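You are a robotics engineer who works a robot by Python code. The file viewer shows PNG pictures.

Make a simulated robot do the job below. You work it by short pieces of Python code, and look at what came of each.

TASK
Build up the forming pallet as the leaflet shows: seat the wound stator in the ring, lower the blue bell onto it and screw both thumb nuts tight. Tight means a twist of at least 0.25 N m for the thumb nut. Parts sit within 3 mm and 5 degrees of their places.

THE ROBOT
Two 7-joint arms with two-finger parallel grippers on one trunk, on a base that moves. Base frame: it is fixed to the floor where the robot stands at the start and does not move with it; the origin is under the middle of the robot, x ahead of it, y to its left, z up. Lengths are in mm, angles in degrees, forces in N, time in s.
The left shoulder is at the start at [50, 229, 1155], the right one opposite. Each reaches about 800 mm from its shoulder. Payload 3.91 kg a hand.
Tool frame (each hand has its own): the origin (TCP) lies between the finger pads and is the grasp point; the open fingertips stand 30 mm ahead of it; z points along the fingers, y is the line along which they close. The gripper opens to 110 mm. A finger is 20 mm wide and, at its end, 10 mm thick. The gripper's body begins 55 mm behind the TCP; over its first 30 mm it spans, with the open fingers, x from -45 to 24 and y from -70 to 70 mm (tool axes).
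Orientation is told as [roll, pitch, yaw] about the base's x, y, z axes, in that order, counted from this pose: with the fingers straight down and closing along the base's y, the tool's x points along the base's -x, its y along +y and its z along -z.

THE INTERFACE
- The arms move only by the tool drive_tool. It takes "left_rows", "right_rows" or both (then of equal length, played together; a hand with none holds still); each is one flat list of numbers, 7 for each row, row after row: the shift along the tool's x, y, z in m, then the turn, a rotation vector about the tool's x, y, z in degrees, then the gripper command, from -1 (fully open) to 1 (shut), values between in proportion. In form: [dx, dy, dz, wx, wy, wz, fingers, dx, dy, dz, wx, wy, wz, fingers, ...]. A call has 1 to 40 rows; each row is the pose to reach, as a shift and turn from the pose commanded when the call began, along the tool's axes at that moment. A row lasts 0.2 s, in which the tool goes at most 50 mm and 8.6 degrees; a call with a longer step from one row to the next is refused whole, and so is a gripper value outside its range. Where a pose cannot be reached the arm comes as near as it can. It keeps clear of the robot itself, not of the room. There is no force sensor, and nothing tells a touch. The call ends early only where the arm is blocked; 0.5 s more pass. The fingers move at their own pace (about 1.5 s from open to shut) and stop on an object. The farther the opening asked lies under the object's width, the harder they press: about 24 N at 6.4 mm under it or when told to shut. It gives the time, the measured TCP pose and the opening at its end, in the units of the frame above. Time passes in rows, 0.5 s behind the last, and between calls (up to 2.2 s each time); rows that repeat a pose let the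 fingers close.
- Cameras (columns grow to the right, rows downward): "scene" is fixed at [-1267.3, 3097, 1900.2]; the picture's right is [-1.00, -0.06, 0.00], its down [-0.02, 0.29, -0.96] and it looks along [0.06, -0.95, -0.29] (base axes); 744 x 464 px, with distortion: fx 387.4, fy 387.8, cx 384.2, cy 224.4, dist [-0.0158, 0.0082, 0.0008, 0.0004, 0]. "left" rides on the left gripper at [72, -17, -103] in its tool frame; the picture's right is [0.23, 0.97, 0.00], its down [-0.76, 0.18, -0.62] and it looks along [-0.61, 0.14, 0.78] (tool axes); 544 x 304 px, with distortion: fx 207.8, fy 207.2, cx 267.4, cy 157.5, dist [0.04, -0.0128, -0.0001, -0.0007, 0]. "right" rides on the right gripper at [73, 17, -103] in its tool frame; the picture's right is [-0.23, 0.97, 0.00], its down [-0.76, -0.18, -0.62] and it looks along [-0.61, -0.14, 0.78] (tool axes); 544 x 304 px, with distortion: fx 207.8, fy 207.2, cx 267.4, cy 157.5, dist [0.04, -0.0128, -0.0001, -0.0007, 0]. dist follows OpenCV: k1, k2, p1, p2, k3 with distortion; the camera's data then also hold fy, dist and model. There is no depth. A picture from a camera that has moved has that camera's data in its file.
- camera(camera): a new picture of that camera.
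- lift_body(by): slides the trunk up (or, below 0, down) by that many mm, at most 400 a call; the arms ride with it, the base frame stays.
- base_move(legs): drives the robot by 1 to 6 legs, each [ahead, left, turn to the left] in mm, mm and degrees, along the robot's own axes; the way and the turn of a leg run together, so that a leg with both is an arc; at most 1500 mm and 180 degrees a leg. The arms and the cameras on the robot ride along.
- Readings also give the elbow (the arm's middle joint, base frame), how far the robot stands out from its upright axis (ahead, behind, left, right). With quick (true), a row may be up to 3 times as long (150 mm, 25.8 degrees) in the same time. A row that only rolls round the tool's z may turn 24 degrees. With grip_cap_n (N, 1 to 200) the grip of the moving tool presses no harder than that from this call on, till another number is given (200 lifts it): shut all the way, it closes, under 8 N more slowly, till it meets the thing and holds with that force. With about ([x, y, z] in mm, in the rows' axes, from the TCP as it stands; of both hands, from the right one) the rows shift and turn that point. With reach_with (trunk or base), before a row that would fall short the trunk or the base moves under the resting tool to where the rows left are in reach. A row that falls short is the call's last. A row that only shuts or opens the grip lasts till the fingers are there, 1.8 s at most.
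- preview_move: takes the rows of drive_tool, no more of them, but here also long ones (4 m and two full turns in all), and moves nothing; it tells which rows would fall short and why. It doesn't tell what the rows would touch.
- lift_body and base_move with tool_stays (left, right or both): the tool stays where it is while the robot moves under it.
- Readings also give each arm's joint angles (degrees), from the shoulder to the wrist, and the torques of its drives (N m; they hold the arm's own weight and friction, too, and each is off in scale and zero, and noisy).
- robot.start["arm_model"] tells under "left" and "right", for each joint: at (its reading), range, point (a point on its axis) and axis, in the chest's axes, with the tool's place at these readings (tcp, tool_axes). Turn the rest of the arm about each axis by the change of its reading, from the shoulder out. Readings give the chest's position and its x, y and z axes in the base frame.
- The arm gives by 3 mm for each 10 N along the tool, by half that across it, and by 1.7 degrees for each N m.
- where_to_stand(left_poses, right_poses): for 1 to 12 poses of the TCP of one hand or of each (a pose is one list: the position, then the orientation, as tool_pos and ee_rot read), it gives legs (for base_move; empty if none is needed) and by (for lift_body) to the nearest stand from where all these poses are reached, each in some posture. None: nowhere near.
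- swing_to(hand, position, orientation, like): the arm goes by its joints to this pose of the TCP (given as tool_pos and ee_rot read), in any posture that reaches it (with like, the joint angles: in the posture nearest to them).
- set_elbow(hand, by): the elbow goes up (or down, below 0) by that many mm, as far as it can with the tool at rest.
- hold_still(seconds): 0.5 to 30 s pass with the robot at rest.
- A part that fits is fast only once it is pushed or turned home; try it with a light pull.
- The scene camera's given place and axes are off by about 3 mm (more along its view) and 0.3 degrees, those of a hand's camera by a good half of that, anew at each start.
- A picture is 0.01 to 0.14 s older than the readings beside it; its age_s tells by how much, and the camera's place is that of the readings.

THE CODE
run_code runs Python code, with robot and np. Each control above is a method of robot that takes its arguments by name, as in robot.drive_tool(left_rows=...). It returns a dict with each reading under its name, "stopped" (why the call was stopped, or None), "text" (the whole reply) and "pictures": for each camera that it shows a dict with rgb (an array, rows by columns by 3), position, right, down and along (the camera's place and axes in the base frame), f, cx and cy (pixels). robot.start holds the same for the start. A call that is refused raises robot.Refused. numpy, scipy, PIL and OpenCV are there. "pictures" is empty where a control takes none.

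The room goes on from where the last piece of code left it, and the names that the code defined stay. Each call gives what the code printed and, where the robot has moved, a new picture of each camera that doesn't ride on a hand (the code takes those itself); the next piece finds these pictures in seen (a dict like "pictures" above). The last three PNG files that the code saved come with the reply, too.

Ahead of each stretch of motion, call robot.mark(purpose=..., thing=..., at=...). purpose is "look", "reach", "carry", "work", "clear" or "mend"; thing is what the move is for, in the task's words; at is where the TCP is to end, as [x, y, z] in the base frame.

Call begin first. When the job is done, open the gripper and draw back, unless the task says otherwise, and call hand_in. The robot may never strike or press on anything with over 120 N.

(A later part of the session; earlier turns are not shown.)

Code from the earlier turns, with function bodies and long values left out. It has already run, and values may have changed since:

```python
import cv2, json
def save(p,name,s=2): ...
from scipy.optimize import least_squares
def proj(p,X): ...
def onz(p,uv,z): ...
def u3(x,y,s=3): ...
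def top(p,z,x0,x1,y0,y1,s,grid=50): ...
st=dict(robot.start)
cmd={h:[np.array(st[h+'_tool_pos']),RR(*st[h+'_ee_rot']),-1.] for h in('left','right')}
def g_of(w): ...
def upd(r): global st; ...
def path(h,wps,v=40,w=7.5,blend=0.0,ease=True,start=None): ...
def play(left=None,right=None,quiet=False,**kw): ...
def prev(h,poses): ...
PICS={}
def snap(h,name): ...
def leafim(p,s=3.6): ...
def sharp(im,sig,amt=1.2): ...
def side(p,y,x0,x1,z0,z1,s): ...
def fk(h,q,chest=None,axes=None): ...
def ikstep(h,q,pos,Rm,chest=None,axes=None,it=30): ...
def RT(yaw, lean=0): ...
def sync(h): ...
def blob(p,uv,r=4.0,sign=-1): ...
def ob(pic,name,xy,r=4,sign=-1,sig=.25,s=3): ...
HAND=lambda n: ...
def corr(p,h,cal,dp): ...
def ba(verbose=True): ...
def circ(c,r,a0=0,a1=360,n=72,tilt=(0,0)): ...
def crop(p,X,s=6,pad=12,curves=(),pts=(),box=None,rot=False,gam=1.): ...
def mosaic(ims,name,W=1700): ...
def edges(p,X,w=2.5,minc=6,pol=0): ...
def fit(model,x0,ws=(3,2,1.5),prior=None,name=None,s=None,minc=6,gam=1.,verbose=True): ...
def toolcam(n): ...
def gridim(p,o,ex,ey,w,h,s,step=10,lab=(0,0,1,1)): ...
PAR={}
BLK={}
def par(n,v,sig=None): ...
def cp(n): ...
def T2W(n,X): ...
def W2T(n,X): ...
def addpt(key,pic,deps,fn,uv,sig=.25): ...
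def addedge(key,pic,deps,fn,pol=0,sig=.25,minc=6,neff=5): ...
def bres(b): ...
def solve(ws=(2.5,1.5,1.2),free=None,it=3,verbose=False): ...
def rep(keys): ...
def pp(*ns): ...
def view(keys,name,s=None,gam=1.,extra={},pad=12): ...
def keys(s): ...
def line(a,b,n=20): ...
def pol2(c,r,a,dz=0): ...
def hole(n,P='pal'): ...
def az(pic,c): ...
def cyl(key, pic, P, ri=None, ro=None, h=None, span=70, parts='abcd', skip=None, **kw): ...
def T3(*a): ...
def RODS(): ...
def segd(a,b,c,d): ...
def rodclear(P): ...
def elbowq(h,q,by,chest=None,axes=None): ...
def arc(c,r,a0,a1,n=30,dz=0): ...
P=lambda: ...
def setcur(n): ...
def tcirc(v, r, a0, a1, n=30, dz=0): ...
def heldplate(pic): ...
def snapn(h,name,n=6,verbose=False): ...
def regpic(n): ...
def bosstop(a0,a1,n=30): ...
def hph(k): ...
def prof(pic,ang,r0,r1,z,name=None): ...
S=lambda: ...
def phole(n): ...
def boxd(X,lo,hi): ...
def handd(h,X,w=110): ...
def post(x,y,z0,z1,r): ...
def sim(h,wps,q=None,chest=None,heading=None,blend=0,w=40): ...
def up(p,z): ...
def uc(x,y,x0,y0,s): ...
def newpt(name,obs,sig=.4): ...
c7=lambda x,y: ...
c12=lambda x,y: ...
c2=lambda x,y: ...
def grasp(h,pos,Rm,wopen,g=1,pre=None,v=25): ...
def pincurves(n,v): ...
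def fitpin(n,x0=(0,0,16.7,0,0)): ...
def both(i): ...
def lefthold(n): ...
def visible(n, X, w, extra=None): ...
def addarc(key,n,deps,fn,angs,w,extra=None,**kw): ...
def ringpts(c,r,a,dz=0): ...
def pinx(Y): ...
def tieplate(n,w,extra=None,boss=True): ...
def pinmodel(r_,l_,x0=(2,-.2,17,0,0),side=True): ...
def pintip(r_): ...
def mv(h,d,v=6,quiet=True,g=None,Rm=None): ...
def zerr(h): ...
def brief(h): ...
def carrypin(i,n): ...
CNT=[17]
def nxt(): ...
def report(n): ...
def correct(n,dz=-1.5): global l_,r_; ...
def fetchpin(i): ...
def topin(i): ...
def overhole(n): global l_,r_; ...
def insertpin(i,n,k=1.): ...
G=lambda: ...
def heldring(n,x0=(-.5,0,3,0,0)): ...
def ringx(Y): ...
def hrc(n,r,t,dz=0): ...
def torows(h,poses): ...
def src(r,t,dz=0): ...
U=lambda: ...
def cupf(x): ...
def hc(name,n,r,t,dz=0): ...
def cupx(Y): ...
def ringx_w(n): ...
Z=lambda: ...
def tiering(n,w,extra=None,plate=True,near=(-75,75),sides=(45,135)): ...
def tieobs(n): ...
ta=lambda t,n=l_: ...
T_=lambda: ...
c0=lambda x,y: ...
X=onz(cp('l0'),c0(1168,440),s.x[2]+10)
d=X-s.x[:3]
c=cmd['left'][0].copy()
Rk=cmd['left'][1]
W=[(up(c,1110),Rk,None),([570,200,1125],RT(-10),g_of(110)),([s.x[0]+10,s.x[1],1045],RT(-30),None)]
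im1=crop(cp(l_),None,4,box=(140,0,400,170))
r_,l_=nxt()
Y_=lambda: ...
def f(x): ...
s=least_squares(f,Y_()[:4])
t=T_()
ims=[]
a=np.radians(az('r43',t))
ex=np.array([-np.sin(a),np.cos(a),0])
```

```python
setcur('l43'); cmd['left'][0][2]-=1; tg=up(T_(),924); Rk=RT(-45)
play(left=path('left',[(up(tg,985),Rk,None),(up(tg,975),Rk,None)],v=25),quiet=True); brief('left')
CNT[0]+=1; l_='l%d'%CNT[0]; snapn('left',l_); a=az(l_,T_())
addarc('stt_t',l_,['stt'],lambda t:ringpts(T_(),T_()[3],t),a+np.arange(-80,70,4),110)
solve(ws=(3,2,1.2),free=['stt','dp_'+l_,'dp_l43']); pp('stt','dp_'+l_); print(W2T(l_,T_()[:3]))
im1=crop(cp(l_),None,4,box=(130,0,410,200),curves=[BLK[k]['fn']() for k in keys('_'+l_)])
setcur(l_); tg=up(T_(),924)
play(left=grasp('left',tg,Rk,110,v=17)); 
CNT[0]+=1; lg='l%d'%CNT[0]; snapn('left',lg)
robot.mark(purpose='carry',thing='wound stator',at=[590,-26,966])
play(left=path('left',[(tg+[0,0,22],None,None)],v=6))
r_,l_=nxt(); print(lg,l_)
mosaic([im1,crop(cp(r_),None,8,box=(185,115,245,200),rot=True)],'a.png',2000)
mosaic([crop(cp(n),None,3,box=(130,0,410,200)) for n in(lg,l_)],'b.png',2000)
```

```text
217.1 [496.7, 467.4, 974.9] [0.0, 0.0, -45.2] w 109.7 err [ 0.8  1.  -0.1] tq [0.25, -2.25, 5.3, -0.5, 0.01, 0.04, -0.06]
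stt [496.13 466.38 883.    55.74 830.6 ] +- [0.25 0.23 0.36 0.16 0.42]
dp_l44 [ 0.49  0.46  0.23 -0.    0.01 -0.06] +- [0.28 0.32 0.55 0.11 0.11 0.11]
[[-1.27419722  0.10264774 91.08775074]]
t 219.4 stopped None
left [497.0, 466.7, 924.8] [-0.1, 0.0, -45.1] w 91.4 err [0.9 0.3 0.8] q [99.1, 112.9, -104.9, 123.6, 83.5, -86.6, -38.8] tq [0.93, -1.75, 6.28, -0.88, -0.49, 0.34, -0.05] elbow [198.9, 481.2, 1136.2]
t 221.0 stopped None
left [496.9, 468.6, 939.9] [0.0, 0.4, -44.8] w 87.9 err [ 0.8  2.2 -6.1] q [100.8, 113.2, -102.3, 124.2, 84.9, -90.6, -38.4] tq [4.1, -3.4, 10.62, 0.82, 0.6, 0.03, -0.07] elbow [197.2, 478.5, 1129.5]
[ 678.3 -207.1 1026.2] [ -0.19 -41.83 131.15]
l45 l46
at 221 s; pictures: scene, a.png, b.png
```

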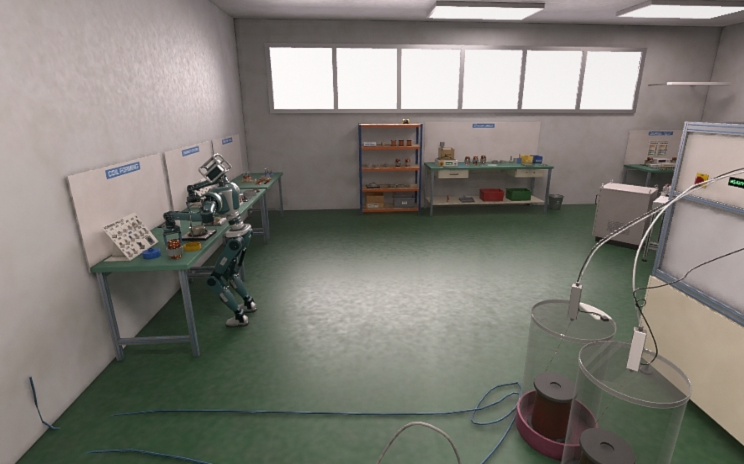

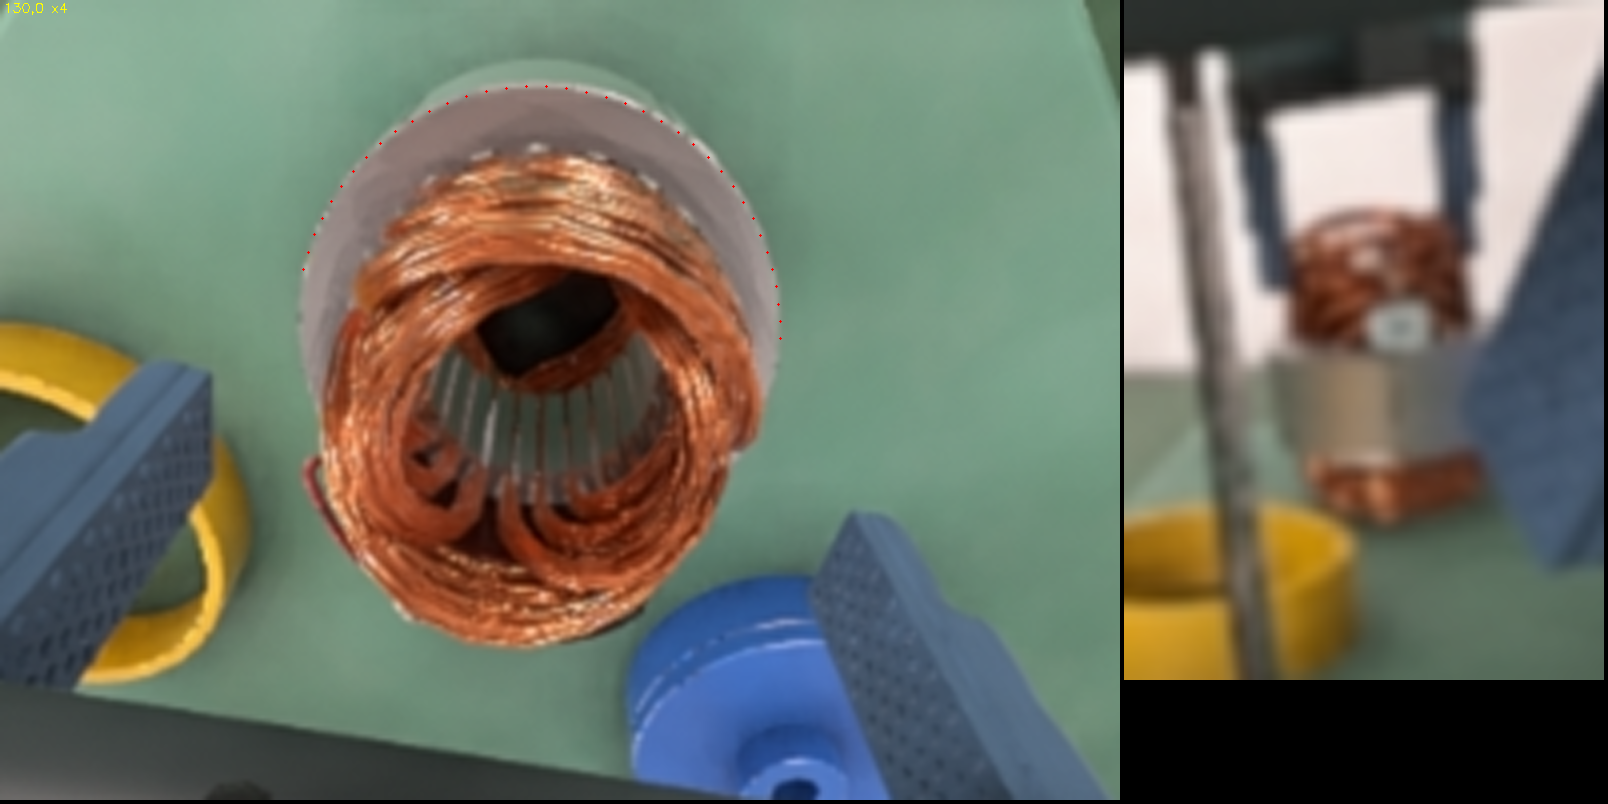

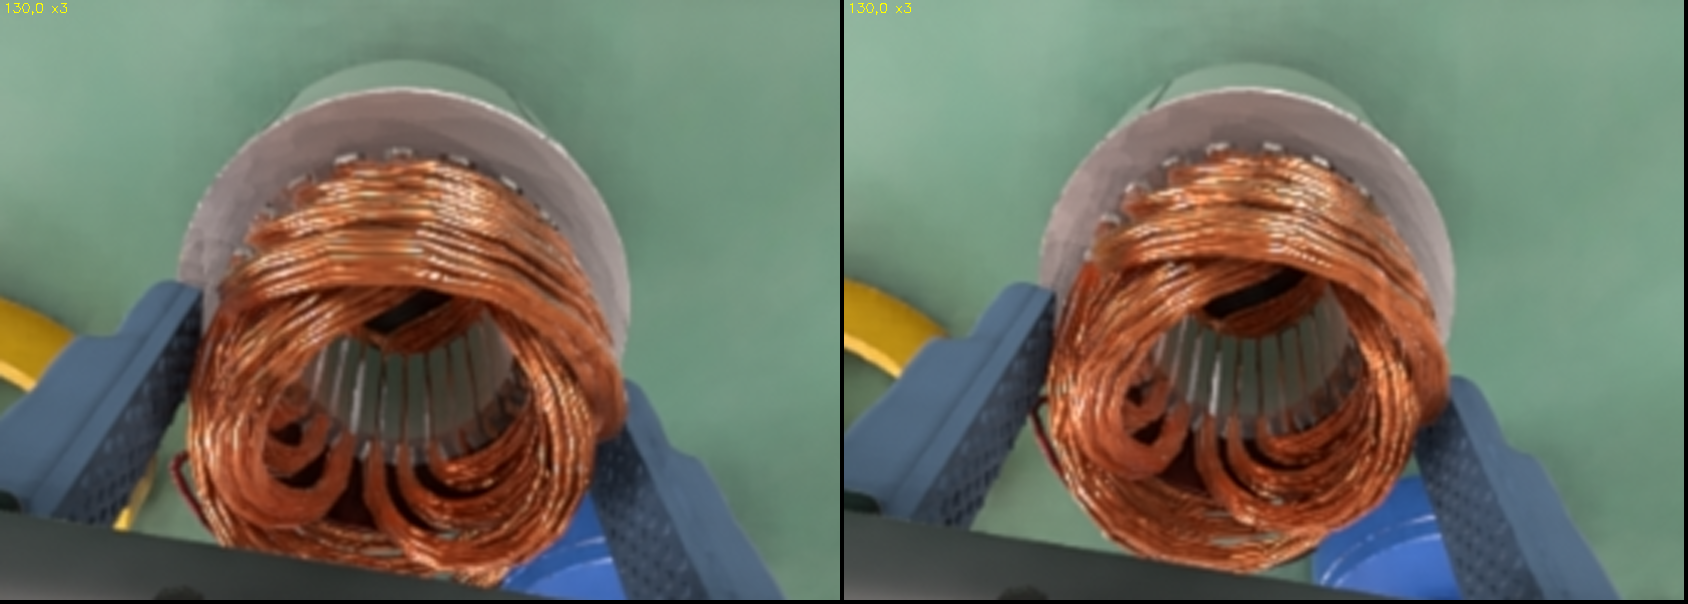

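```python
def fitcore(n,name,x0,w=88,tilt=2):
    par(name,x0,[4,4,8,tilt,tilt]); [BLK.pop(k) for k in keys(name+'_')]
    addarc(name+'_t',n,[name],lambda t:hc(name,n,55.8,t),np.arange(-85,70,3),w)
    addarc(name+'_b',n,[name],lambda t:hc(name,n,55.8,t,52.4),np.arange(-36,10,3),w,minc=2)
    solve(ws=(4,2,1.2),free=[name]); pp(name); rep(keys(name+'_')); print('world',hc(name,n,0,0)[0].round(1),hc(name,n,0,0,52.4)[0].round(1))
fitcore('l45','hs0',[0,0,41.5,0,0]); fitcore('l46','hs1',[3,0,52,0,0])
view(keys('hs0_')+keys('hs1_'),'a.png',5)
def Jext(h,s_):
    t,Rt,P_,A=fk(h,s_[h+'_joint angles'],s_['chest position'],np.array(s_['chest axes']).T)
    return np.array([np.r_[np.cross(A[i],(t-P_[i])/1000),A[i]] for i in range(7)])
for a_,b_,h in(('l44','l46','left'),('r29','r30','right'),('r4','r6','right')):
    try:
        s1,s2=PICS[a_]['st'],PICS[b_]['st']; d=np.array(s2[h+'_joint torques'])-np.array(s1[h+'_joint torques']); J=Jext(h,s2)
        print(a_,d.round(2),J[:,2].round(3),'Fz',(J[:,2]@d/(J[:,2]@J[:,2])).round(1))
    except KeyError: pass
t=T_(); ims=[]
for n in('r43',r_):
    a=np.radians(az(n,t)); ex=np.array([-np.sin(a),np.cos(a),0]); ims.append(gridim(cp(n),up(t,980)-70*ex,ex,[0,0,-1],140,200,4,10,(-70,980,1,-1)))
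mosaic(ims,'b.png')
```

```text
hs0 [-0.16  0.17 41.86  0.12 -0.52] +- [0.12 0.14 0.67 0.45 0.2 ]
hs0_t1_l45 n50 -0.03/0.36; hs0_b1_l45 n16 0.00/0.05
world [496.3 466.9 882.9] [496.5 466.5 830.5]
hs1 [ 1.17 -0.35 65.26  0.48 -1.21] +- [0.12 0.23 0.86 0.53 0.18]
hs1_t1_l46 n23 0.00/0.43; hs1_b1_l46 n10 0.04/0.24
world [495.5 470.  874.9] [495.7 469.2 822.5]
l44 [ 3.85 -1.15  5.32  1.32  0.59 -0.01 -0.01] [ 0.196 -0.048  0.278  0.026 -0.001 -0.001  0.   ] Fz 19.6
r29 [10.29  0.35  2.98 -2.24  0.23  0.19 -0.06] [ 0.513  0.01   0.184 -0.086 -0.001  0.001  0.   ] Fz 19.8
at 221 s; pictures: a.png, b.png
```

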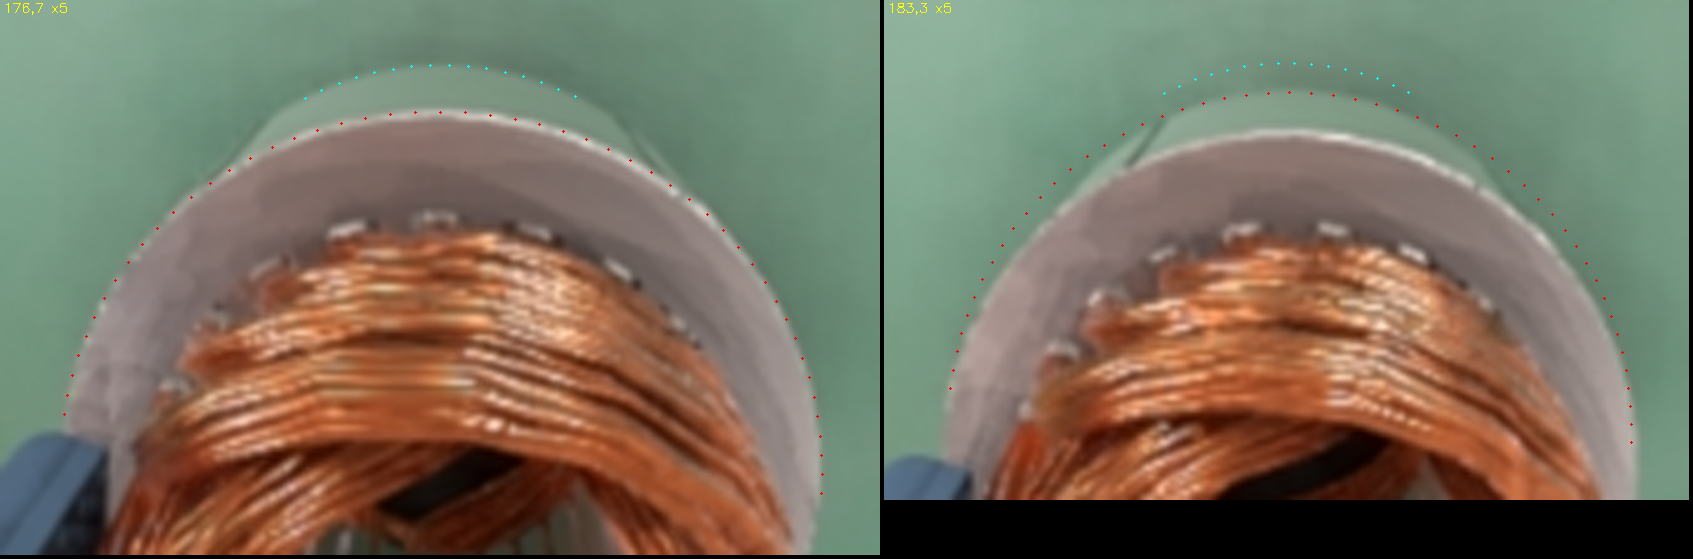

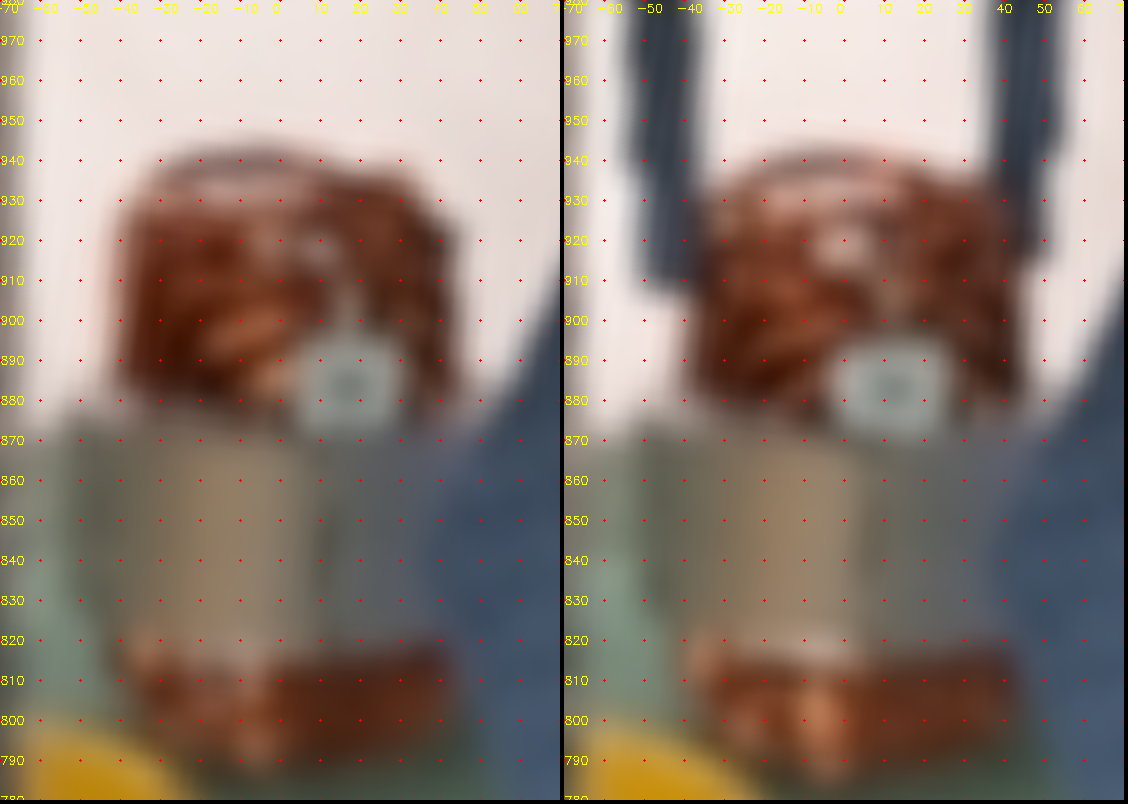

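```python
fitcore('l46','hs1',[-.5,0,57,0,0],tilt=.5)
cen=hc('hs1','l46',0,0)[0]
robot.mark(purpose='mend',thing='wound stator',at=list(up(cen,897).round()))
c=cmd['left'][0].copy(); Rk=cmd['left'][1]; c[2]-=6
rows=[(c+[0,0,3],Rk,1.),(c,Rk,1.),(c,Rk,g_of(104))]
rows+=path('left',[(up(c,985),Rk,g_of(104))],v=25,start=[c,Rk,g_of(104)])+[(up(c,985),Rk,g_of(12))]
play(left=rows)
CNT[0]+=1; l_='l%d'%CNT[0]; snapn('left',l_)
fitcore(l_,'hs1',[0,0,102,0,0],w=12,tilt=.2)
cen=hc('hs1',l_,0,0)[0]
mosaic([crop(cp(l_),None,6,box=(180,0,360,170),curves=[BLK[k]['fn']() for k in keys('hs1_')]+[circ(up(cen,883),30),circ(up(cen,831),30),circ(up(cen,935),32)])],'a.png')
```

```text
hs1 [-2.63  0.27 56.65 -0.13 -0.07] +- [0.11 0.15 0.76 0.36 0.16]
hs1_t1_l46 n47 0.02/0.31; hs1_b1_l46 n16 -0.04/0.08
world [498.7 467.7 883.5] [498.6 468.  831.1]
t 224.3 stopped None
left [498.8, 468.2, 985.7] [0.1, 0.0, -44.8] w 12.1 err [2.7 1.8 0.7] q [101.8, 112.5, -93.9, 124.0, 90.1, -98.3, -38.2] tq [0.66, -2.04, 5.57, -0.74, 0.01, -0.06, -0.02] elbow [201.1, 479.9, 1132.2]
hs1 [ -0.82   0.49 101.61   0.     0.11] +- [0.12 0.16 1.15 0.19 0.14]
hs1_t1_l47 n50 0.12/0.33; hs1_b1_l47 n16 -0.06/0.12
world [499.4 467.3 884.3] [499.3 467.4 831.9]
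at 224 s; pictures: scene, a.png
```

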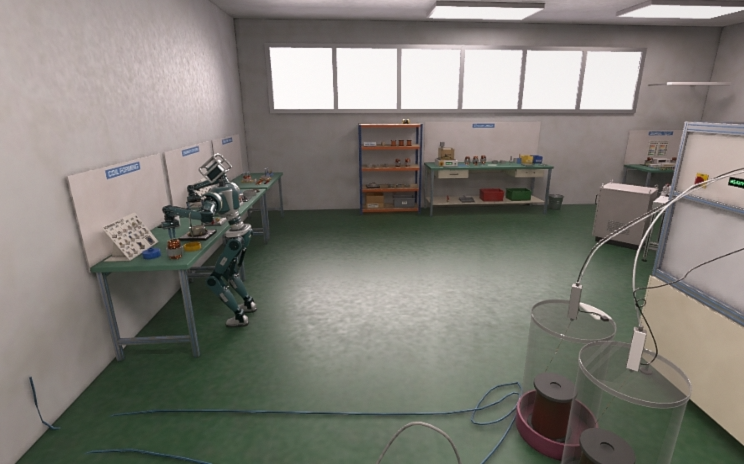

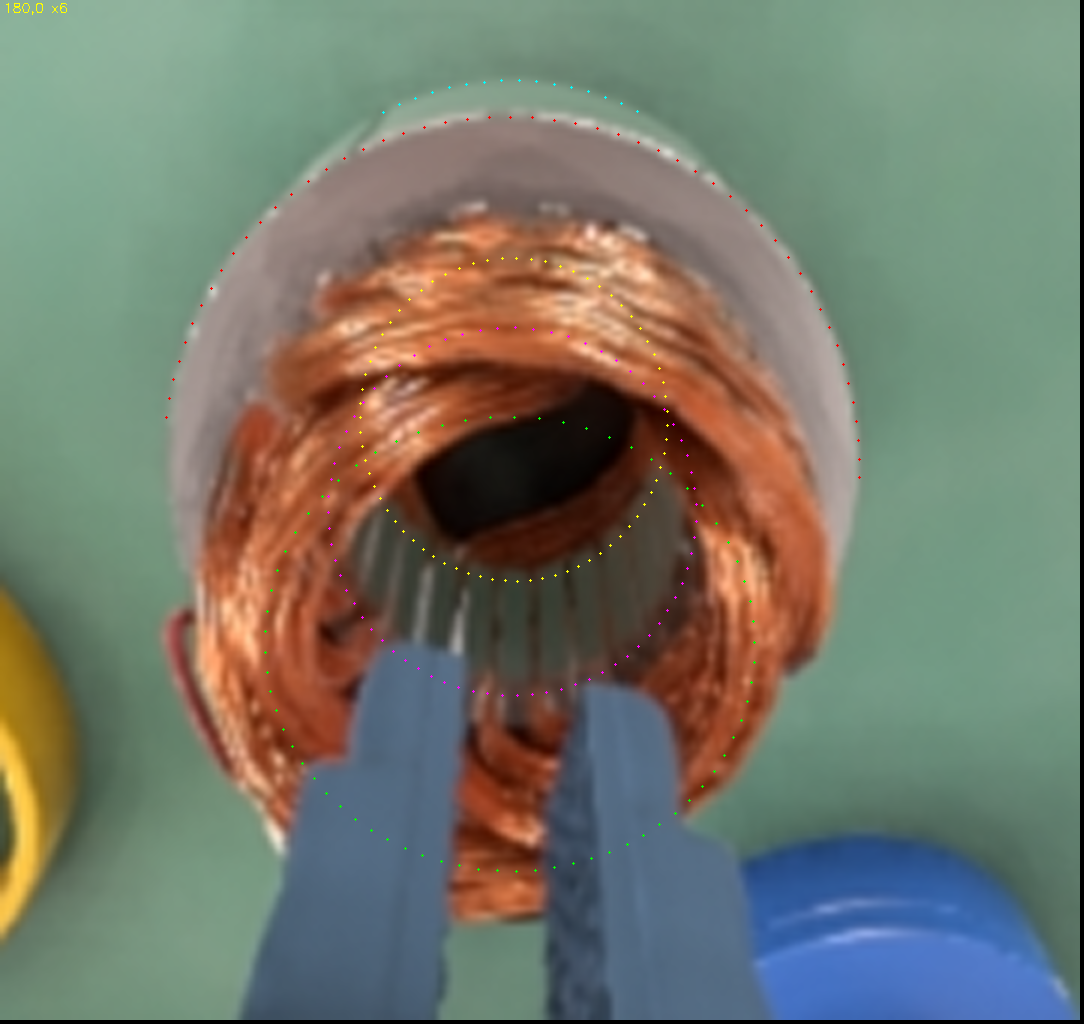

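```python
setcur(l_); Rk=RT(-45); tg=up(cen,898)
play(left=path('left',[(up(tg,955),Rk,None),(tg,Rk,None)],v=16),quiet=True); brief('left')
if zerr('left')<3:
    play(left=[(tg,Rk,g_of(70))],quiet=True); brief('left')
    CNT[0]+=1; lg='l%d'%CNT[0]; snapn('left',lg); fitcore(lg,'hs0',[0,0,15,0,0],w=30,tilt=.2)
    play(left=path('left',[(tg+[0,0,16],None,None)],v=3),quiet=True); brief('left')
    r_,l_=nxt(); fitcore(l_,'hs1',PAR['hs0'],w=30,tilt=1)
    s1,s2=PICS[lg]['st'],PICS[l_]['st']; d=np.array(s2['left_joint torques'])-np.array(s1['left_joint torques']); J=Jext('left',s2); print('Fz',J[:,2]@d/(J[:,2]@J[:,2]))
    mosaic([crop(cp(n),None,3,box=(130,0,410,200),curves=[BLK[k]['fn']() for k in keys(m)]) for n,m in((lg,'hs0_'),(l_,'hs1_'))],'a.png',2000)
    ims=[]
    for n in('r43',r_):
        a=np.radians(az(n,t)); ex=np.array([-np.sin(a),np.cos(a),0]); ims.append(gridim(cp(n),up(t,980)-70*ex,ex,[0,0,-1],140,200,3,10,(-70,980,1,-1)))
    mosaic(ims,'b.png')
```

```text
226.2 [498.2, 465.8, 899.5] [0.0, 0.1, -45.3] w 12.1 err [-1.2 -1.5  1.5] tq [0.34, -1.4, 5.71, 0.38, -0.01, -0.09, -0.05]
231.7 [498.7, 466.3, 899.5] [0.0, 0.2, -45.2] w 26.2 err [-0.7 -1.   1.5] tq [0.62, -1.89, 5.65, -0.06, 0.02, -0.04, -0.04]
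hs0 [-2.200e-01  1.700e-01  1.644e+01  6.000e-02 -1.000e-02] +- [0.08 0.1  0.43 0.18 0.11]
hs0_t1_l48 n46 0.06/0.28; hs0_b1_l48 n16 -0.02/0.09
world [498.7 467.1 883.1] [498.5 467.2 830.7]
235.4 [499.4, 467.5, 905.9] [-0.5, 0.0, -45.2] w 28.1 err [ 0.   0.2 -8.1] tq [5.62, -3.37, 13.42, 0.98, 0.05, -0.14, -0.07]
[ 679.2 -208.8 1026.1] [ 2.0000e-02 -4.1840e+01  1.3101e+02]
hs1 [ 0.23  0.25 21.99  0.19  0.07] +- [0.09 0.13 0.49 0.41 0.16]
hs1_t1_l49 n49 0.05/0.37; hs1_b1_l49 n15 0.01/0.06
world [498.6 468.3 883.2] [498.2 467.9 830.8]
Fz 27.19479876964746
at 246 s; pictures: scene, a.png, b.png
```

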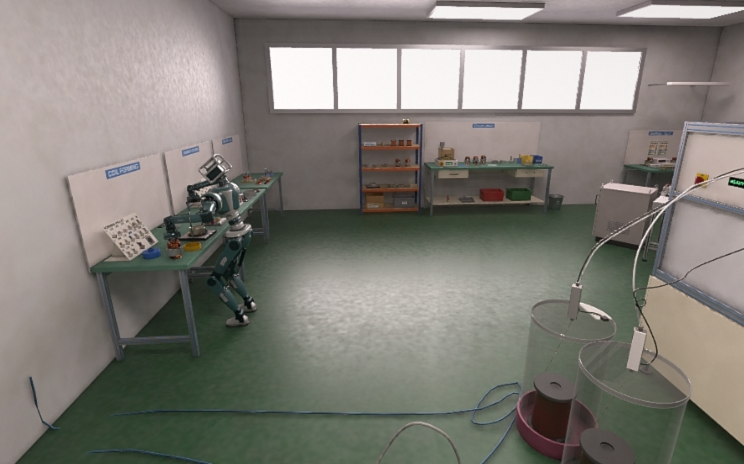

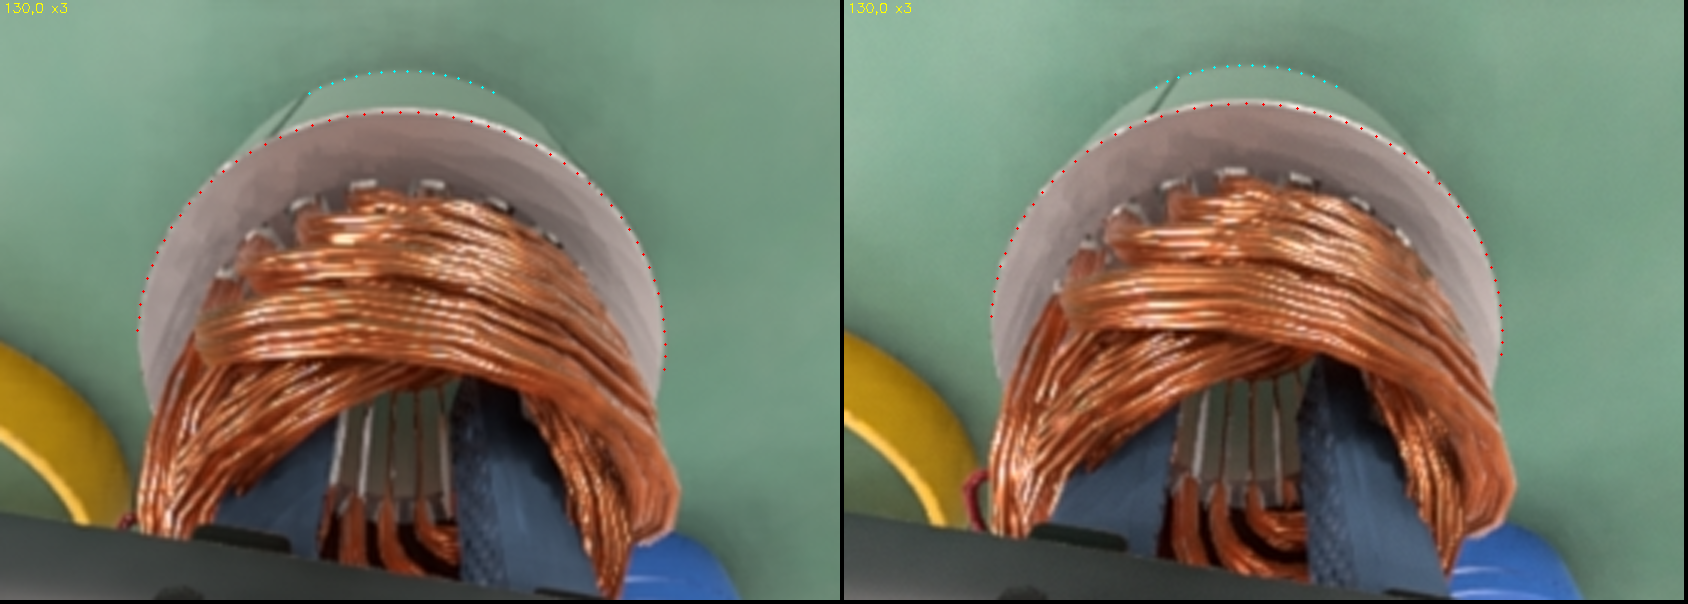

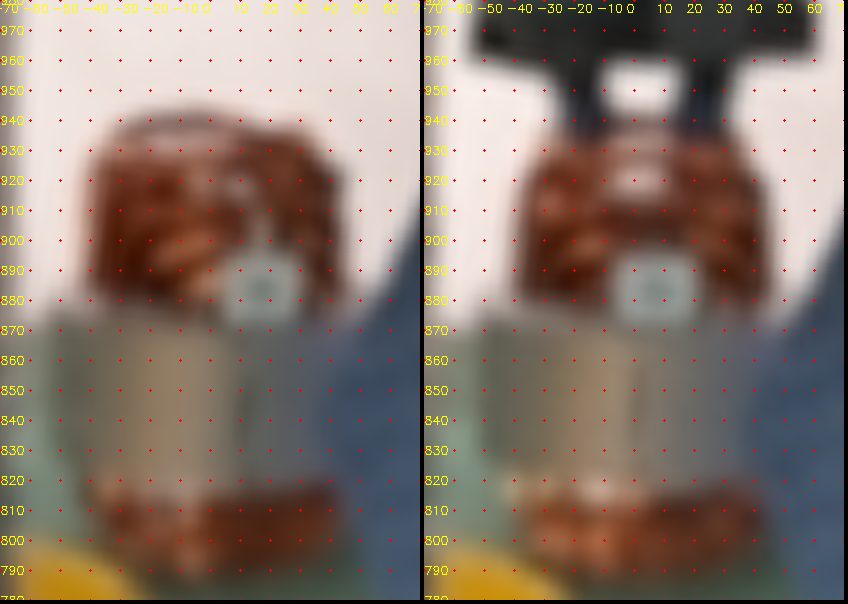

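```python
import inspect
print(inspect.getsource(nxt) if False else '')
r_,l_=nxt()
print(CNT, type(r_), type(l_))
print(cmd['left'][0], st.keys() if hasattr(st,'keys') else type(st))
for k in st:
    if k not in('text','pictures'): print(k, st[k])
```

```text
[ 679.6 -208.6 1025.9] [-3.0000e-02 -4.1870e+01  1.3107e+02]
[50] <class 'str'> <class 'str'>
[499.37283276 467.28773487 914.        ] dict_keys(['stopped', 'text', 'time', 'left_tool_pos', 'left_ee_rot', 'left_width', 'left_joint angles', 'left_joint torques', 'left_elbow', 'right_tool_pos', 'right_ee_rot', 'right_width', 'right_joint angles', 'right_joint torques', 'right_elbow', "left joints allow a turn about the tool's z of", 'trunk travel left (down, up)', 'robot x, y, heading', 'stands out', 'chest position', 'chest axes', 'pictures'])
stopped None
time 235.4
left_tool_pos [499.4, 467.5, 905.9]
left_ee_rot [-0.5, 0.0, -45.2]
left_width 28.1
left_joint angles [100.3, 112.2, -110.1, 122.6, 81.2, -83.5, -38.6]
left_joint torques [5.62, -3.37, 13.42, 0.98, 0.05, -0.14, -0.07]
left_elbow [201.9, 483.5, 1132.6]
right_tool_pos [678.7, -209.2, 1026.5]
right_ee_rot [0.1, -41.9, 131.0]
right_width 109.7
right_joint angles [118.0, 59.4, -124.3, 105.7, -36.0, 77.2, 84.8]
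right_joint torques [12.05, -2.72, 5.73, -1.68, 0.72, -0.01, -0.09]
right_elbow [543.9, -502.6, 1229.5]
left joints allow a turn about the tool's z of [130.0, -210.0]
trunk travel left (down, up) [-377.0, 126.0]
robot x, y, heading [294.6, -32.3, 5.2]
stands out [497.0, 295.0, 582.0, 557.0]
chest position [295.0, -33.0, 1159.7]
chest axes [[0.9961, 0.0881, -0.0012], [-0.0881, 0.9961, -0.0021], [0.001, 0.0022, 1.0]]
at 260 s; pictures: none, as the robot has not moved
```

```python
print(r_,l_, list(PICS.keys()))
import os
print(os.getcwd(), sorted(os.listdir('.'))[:100])
from PIL import Image
names=[n for n in PICS if n.startswith('l') and n[1:].isdigit() and int(n[1:])>=42]
print(names)
ims=[np.array(Image.fromarray(PICS[n]['rgb'].astype(np.uint8)).resize((952,532),Image.LANCZOS)) for n in ['l43','l44','l46','l50'] if n in PICS]
big=np.vstack([np.hstack(ims[:2]),np.hstack(ims[2:4])])
Image.fromarray(big).save('a.png')
s=robot.camera(camera='scene')
p=s['pictures']['scene']
u=proj(p,np.array([[499,468,880.]]))[0] if True else None
print(u)
x,y=int(u[0]),int(u[1])
Image.fromarray(p['rgb'][y-40:y+30,x-60:x+60].astype(np.uint8)).resize((1200,700),Image.BICUBIC).save('b.png')
```

```text
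r50 l50 ['l0', 'r0', 'l1', 'l2', 'l3', 's1', 'l4', 'r1', 'r2', 'l5', 'r3', 'r4', 'l6', 'r5', 'r6', 'l7', 'r7', 'r7b', 'r8', 'l8', 'r9', 'l9', 'r10', 'l10', 'r11', 'l11', 'r12', 'l12', 'r13', 'l13', 'r14', 'l14', 'r15', 'l15', 'r16', 'l16', 'r17', 'l17', 'r18', 'l18', 'r19', 'l19', 'r20', 'l20', 'r21', 'l21', 'r22', 'l22', 'r23', 'r24', 'l24', 'r25', 'l25', 'r26', 'r27', 'l27', 'r28', 'l28', 'r29', 'r30', 'r31', 'r32', 'l32', 'r33', 'l33', 'r34', 'l34', 'r35', 'l35', 'l36', 'l37', 'r38', 'l38', 'r39', 'l39', 'r40', 'l40', 'r41', 'l41', 'r42', 'l42', 'r43', 'l43', 'l44', 'l45', 'r46', 'l46', 'l47', 'l48', 'r49', 'l49', 'r50', 'l50']
/workdir/runs/start0 ['.link', '.mark', '.new', '.shown', 'a.png', 'b.png', 'c.png', 'l.png', 'now.json', 'pics', 'printed.txt', 'r.png', 's.png']
['l42', 'l43', 'l44', 'l45', 'l46', 'l47', 'l48', 'l49', 'l50']
[171.96633004 247.13928285]
at 262 s; pictures: a.png, b.png
```

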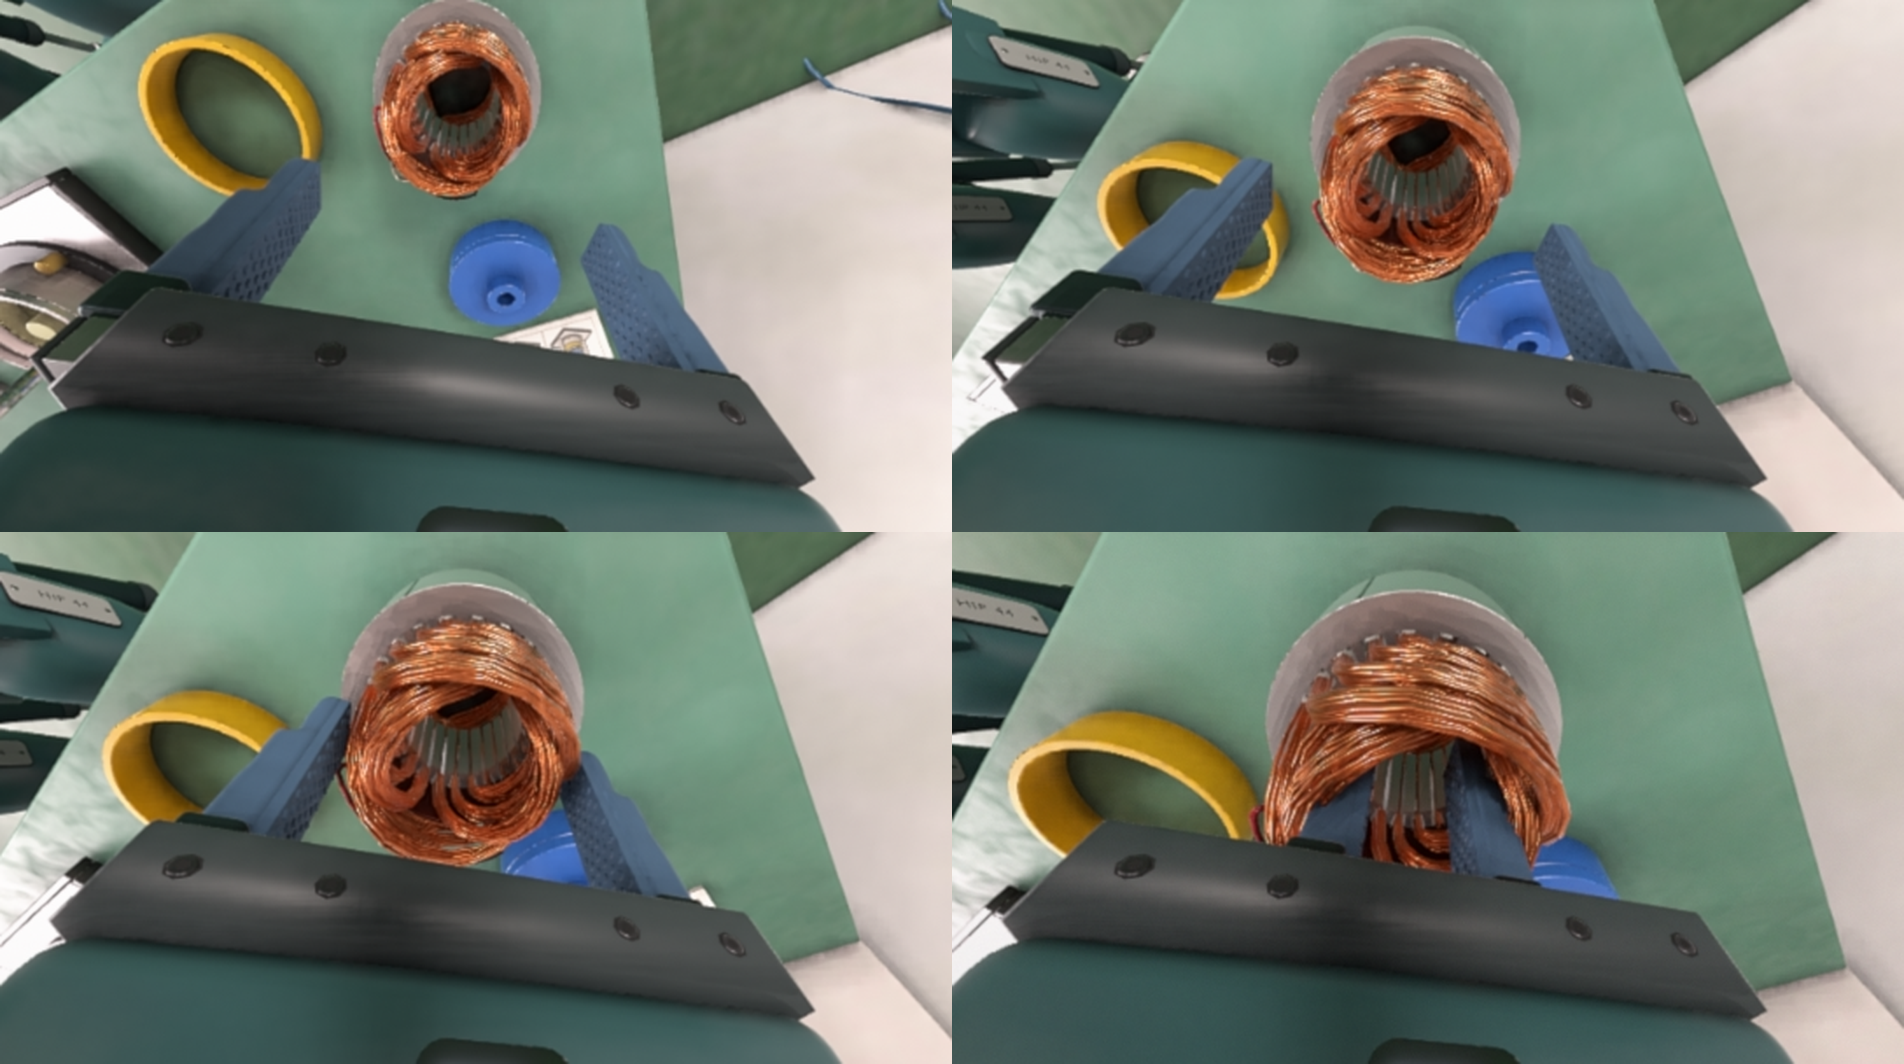

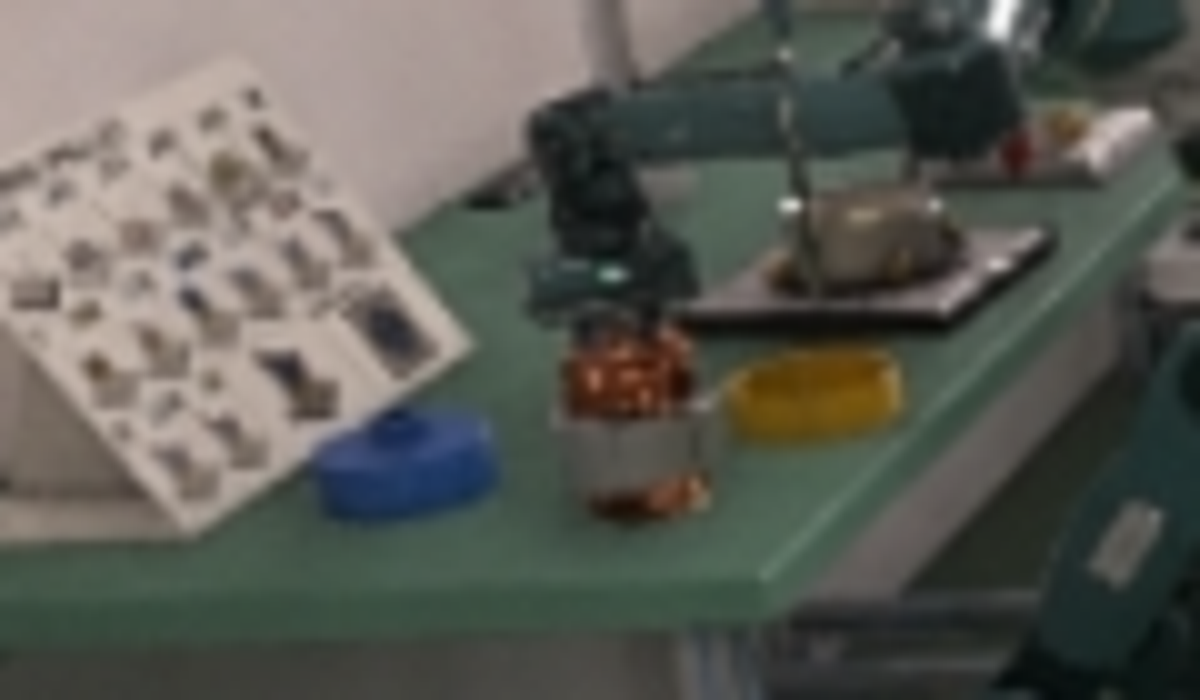

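```python
robot.mark(purpose='carry',thing='wound stator',at=[499,467,920])
mv('left',np.array([0,0,6.]),1.0)
print(st['left_tool_pos'],st['left_ee_rot'],st['left_width'],st['left_joint torques'],cmd['left'][0])
r_,l_=nxt()
ims=[np.array(Image.fromarray(PICS[n]['rgb'][0:200,110:410].astype(np.uint8)).resize((900,600),Image.LANCZOS)) for n in ['l48','l49','l50',l_] if n in PICS]
big=np.vstack([np.hstack(ims[:2]),np.hstack(ims[2:4])])
Image.fromarray(big).save('a.png')
for n in ['l48','l49','l50',l_]: print(n,PICS[n]['position'])
```

```text
[497.8, 468.2, 910.2] [-0.3, -0.3, -45.1] 28.1 [5.61, -2.88, 13.59, 1.09, 0.24, -0.15, 0.02] [499.37283276 467.28773487 920.        ]
[ 679.6 -208.6 1025.8] [-3.0000e-02 -4.1860e+01  1.3113e+02]
l48 [ 435.4  506.9 1002.7]
l49 [ 435.6  508.8 1007.4]
l50 [ 435.9  508.4 1008.1]
l51 [ 435.   509.2 1013.1]
at 275 s; pictures: scene, a.png
```

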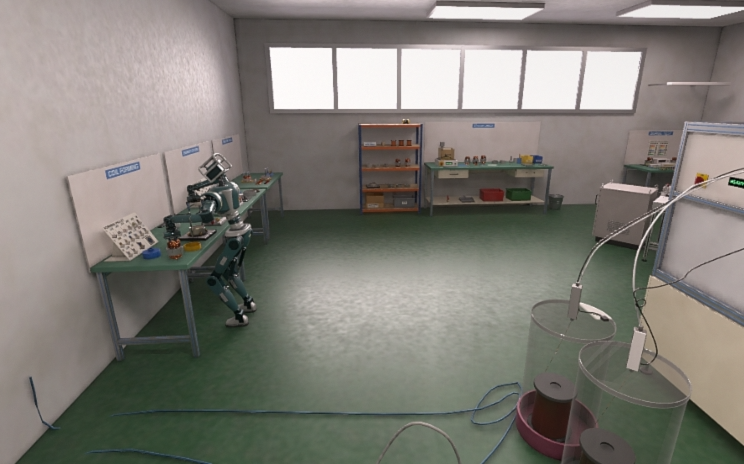

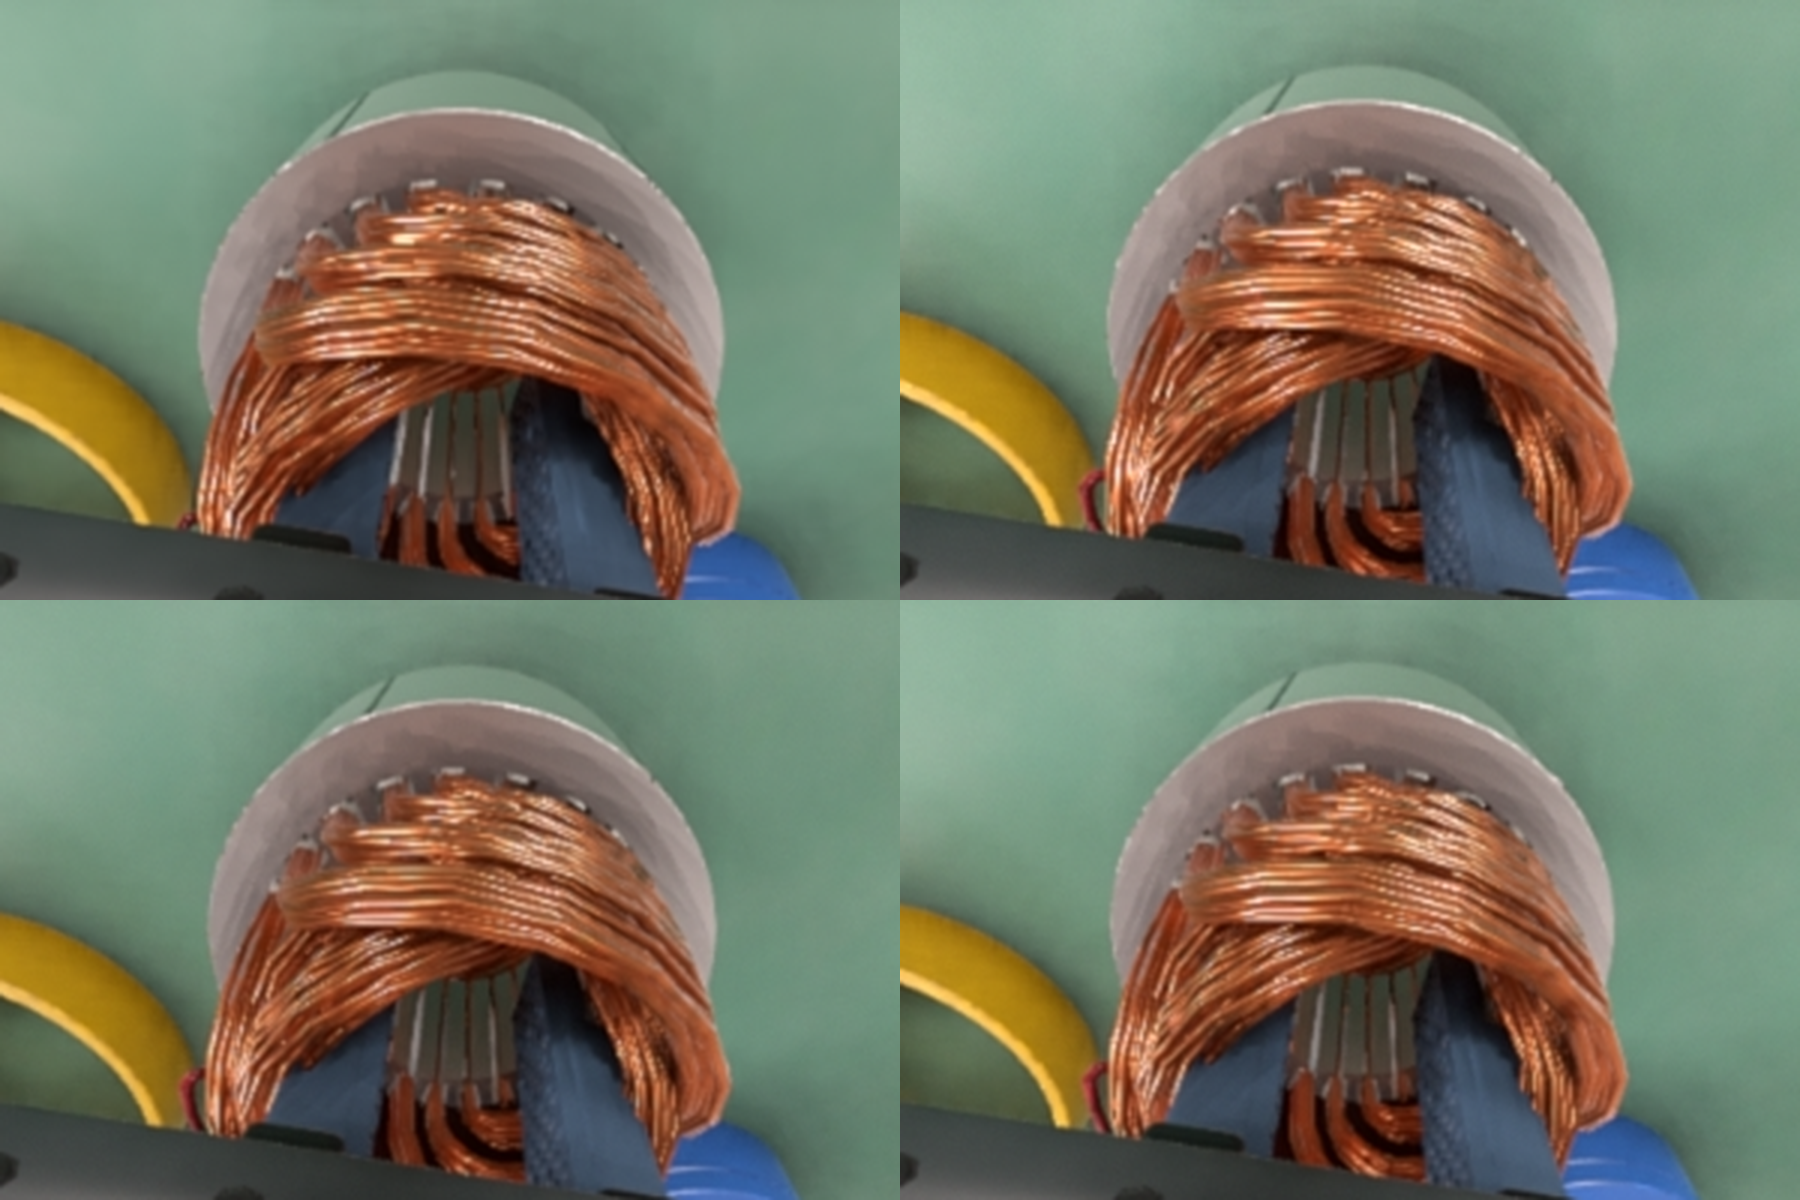

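```python
import cv2
def track(a,b,box,pts=False):
    A=cv2.cvtColor(PICS[a]['rgb'].astype(np.uint8),cv2.COLOR_RGB2GRAY);B=cv2.cvtColor(PICS[b]['rgb'].astype(np.uint8),cv2.COLOR_RGB2GRAY)
    m=np.zeros_like(A);m[box[1]:box[3],box[0]:box[2]]=255
    P=cv2.goodFeaturesToTrack(A,80,0.02,4,mask=m)
    Q,ok,e=cv2.calcOpticalFlowPyrLK(A,B,P,None,winSize=(15,15),maxLevel=2)
    d=(Q-P)[ok[:,0]==1,0]
    return np.median(d,0).round(2),d.std(0).round(2)
box=(210,30,320,100)
for a,b in [('l48','l49'),('l49','l50'),('l50','l51')]: print(a,b,track(a,b,box))
r=robot.hold_still(seconds=3); upd(r)
print(r['time'],st['left_tool_pos'],st['left_width'])
r_,l_=nxt()
print(track('l51',l_,box))
# sensitivity: 1 mm slip along tool z at core top edge
p=cp(l_)
X=np.array([498.6-39.5,468+39.5,886.])
print(proj(p,np.array([X]))-proj(p,np.array([X+[0,0,1]])))
```

```text
l48 l49 (array([ 7.49, -4.5 ], dtype=float32), array([3.77, 3.32], dtype=float32))
l49 l50 (array([ 0.53, -0.19], dtype=float32), array([3.51, 5.22], dtype=float32))
l50 l51 (array([ 0.26, -1.28], dtype=float32), array([0.76, 0.31], dtype=float32))
280.2 [497.4, 468.6, 910.0] 28.1
[ 679.6 -208.7 1025.8] [-3.0000e-02 -4.1860e+01  1.3107e+02]
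(array([ 0.11, -0.08], dtype=float32), array([0.32, 0.12], dtype=float32))
[[-0.13751446 -0.35313538]]
at 291 s; pictures: scene
```

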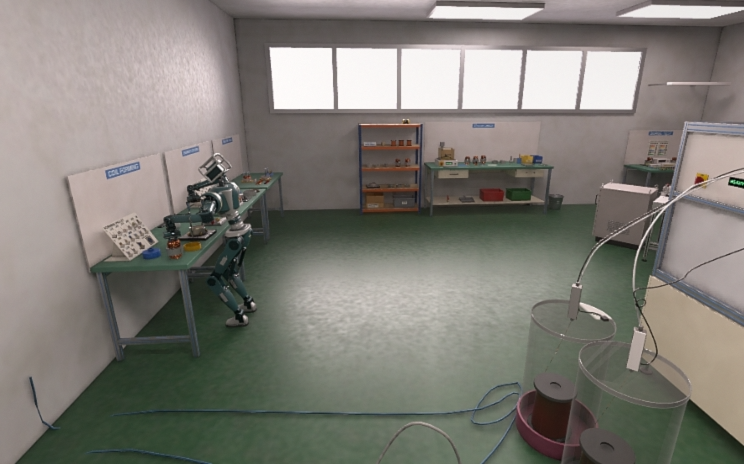

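```python
robot.mark(purpose='carry',thing='wound stator',at=[499,467,940])
p0=cmd['left'][0].copy()
rows=path('left',[(up(p0,p0[2]+32) if False else p0+[0,0,32],None,None)],v=16,ease=False)
print(len(rows))
play(left=rows)
print(st['left_tool_pos'],st['left_ee_rot'],st['left_width'],st['left_joint torques'],cmd['left'][0])
r_,l_=nxt()
print(track('l52',l_,box), track('l52',l_,(235,130,285,180)))
print(track('l50','l51',(235,130,285,180)))
ims=[np.array(Image.fromarray(PICS[n]['rgb'][0:200,110:410].astype(np.uint8)).resize((900,600),Image.LANCZOS)) for n in ['l52',l_] if n in PICS]
Image.fromarray(np.hstack(ims)).save('a.png')
```

```text
2
t 292.9 stopped None
left [497.6, 467.9, 943.7] [-0.4, 0.0, -45.3] w 28.1 err [-1.8  0.6 -8.3] q [103.1, 113.3, -104.3, 123.8, 84.6, -91.2, -39.3] tq [6.1, -3.55, 13.41, 0.92, 0.15, 0.12, -0.07] elbow [198.8, 478.5, 1132.3]
[497.6, 467.9, 943.7] [-0.4, 0.0, -45.3] 28.1 [6.1, -3.55, 13.41, 0.92, 0.15, 0.12, -0.07] [499.37283276 467.28773487 952.        ]
[ 679.6 -208.6 1025.9] [-3.0000e-02 -4.1860e+01  1.3113e+02]
(array([-0.39, -0.51], dtype=float32), array([0.99, 0.32], dtype=float32)) (array([ 0.12, -0.58], dtype=float32), array([ 6.23, 14.91], dtype=float32))
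(array([ 0.04, -1.58], dtype=float32), array([0.31, 1.42], dtype=float32))
at 304 s; pictures: scene, a.png
```

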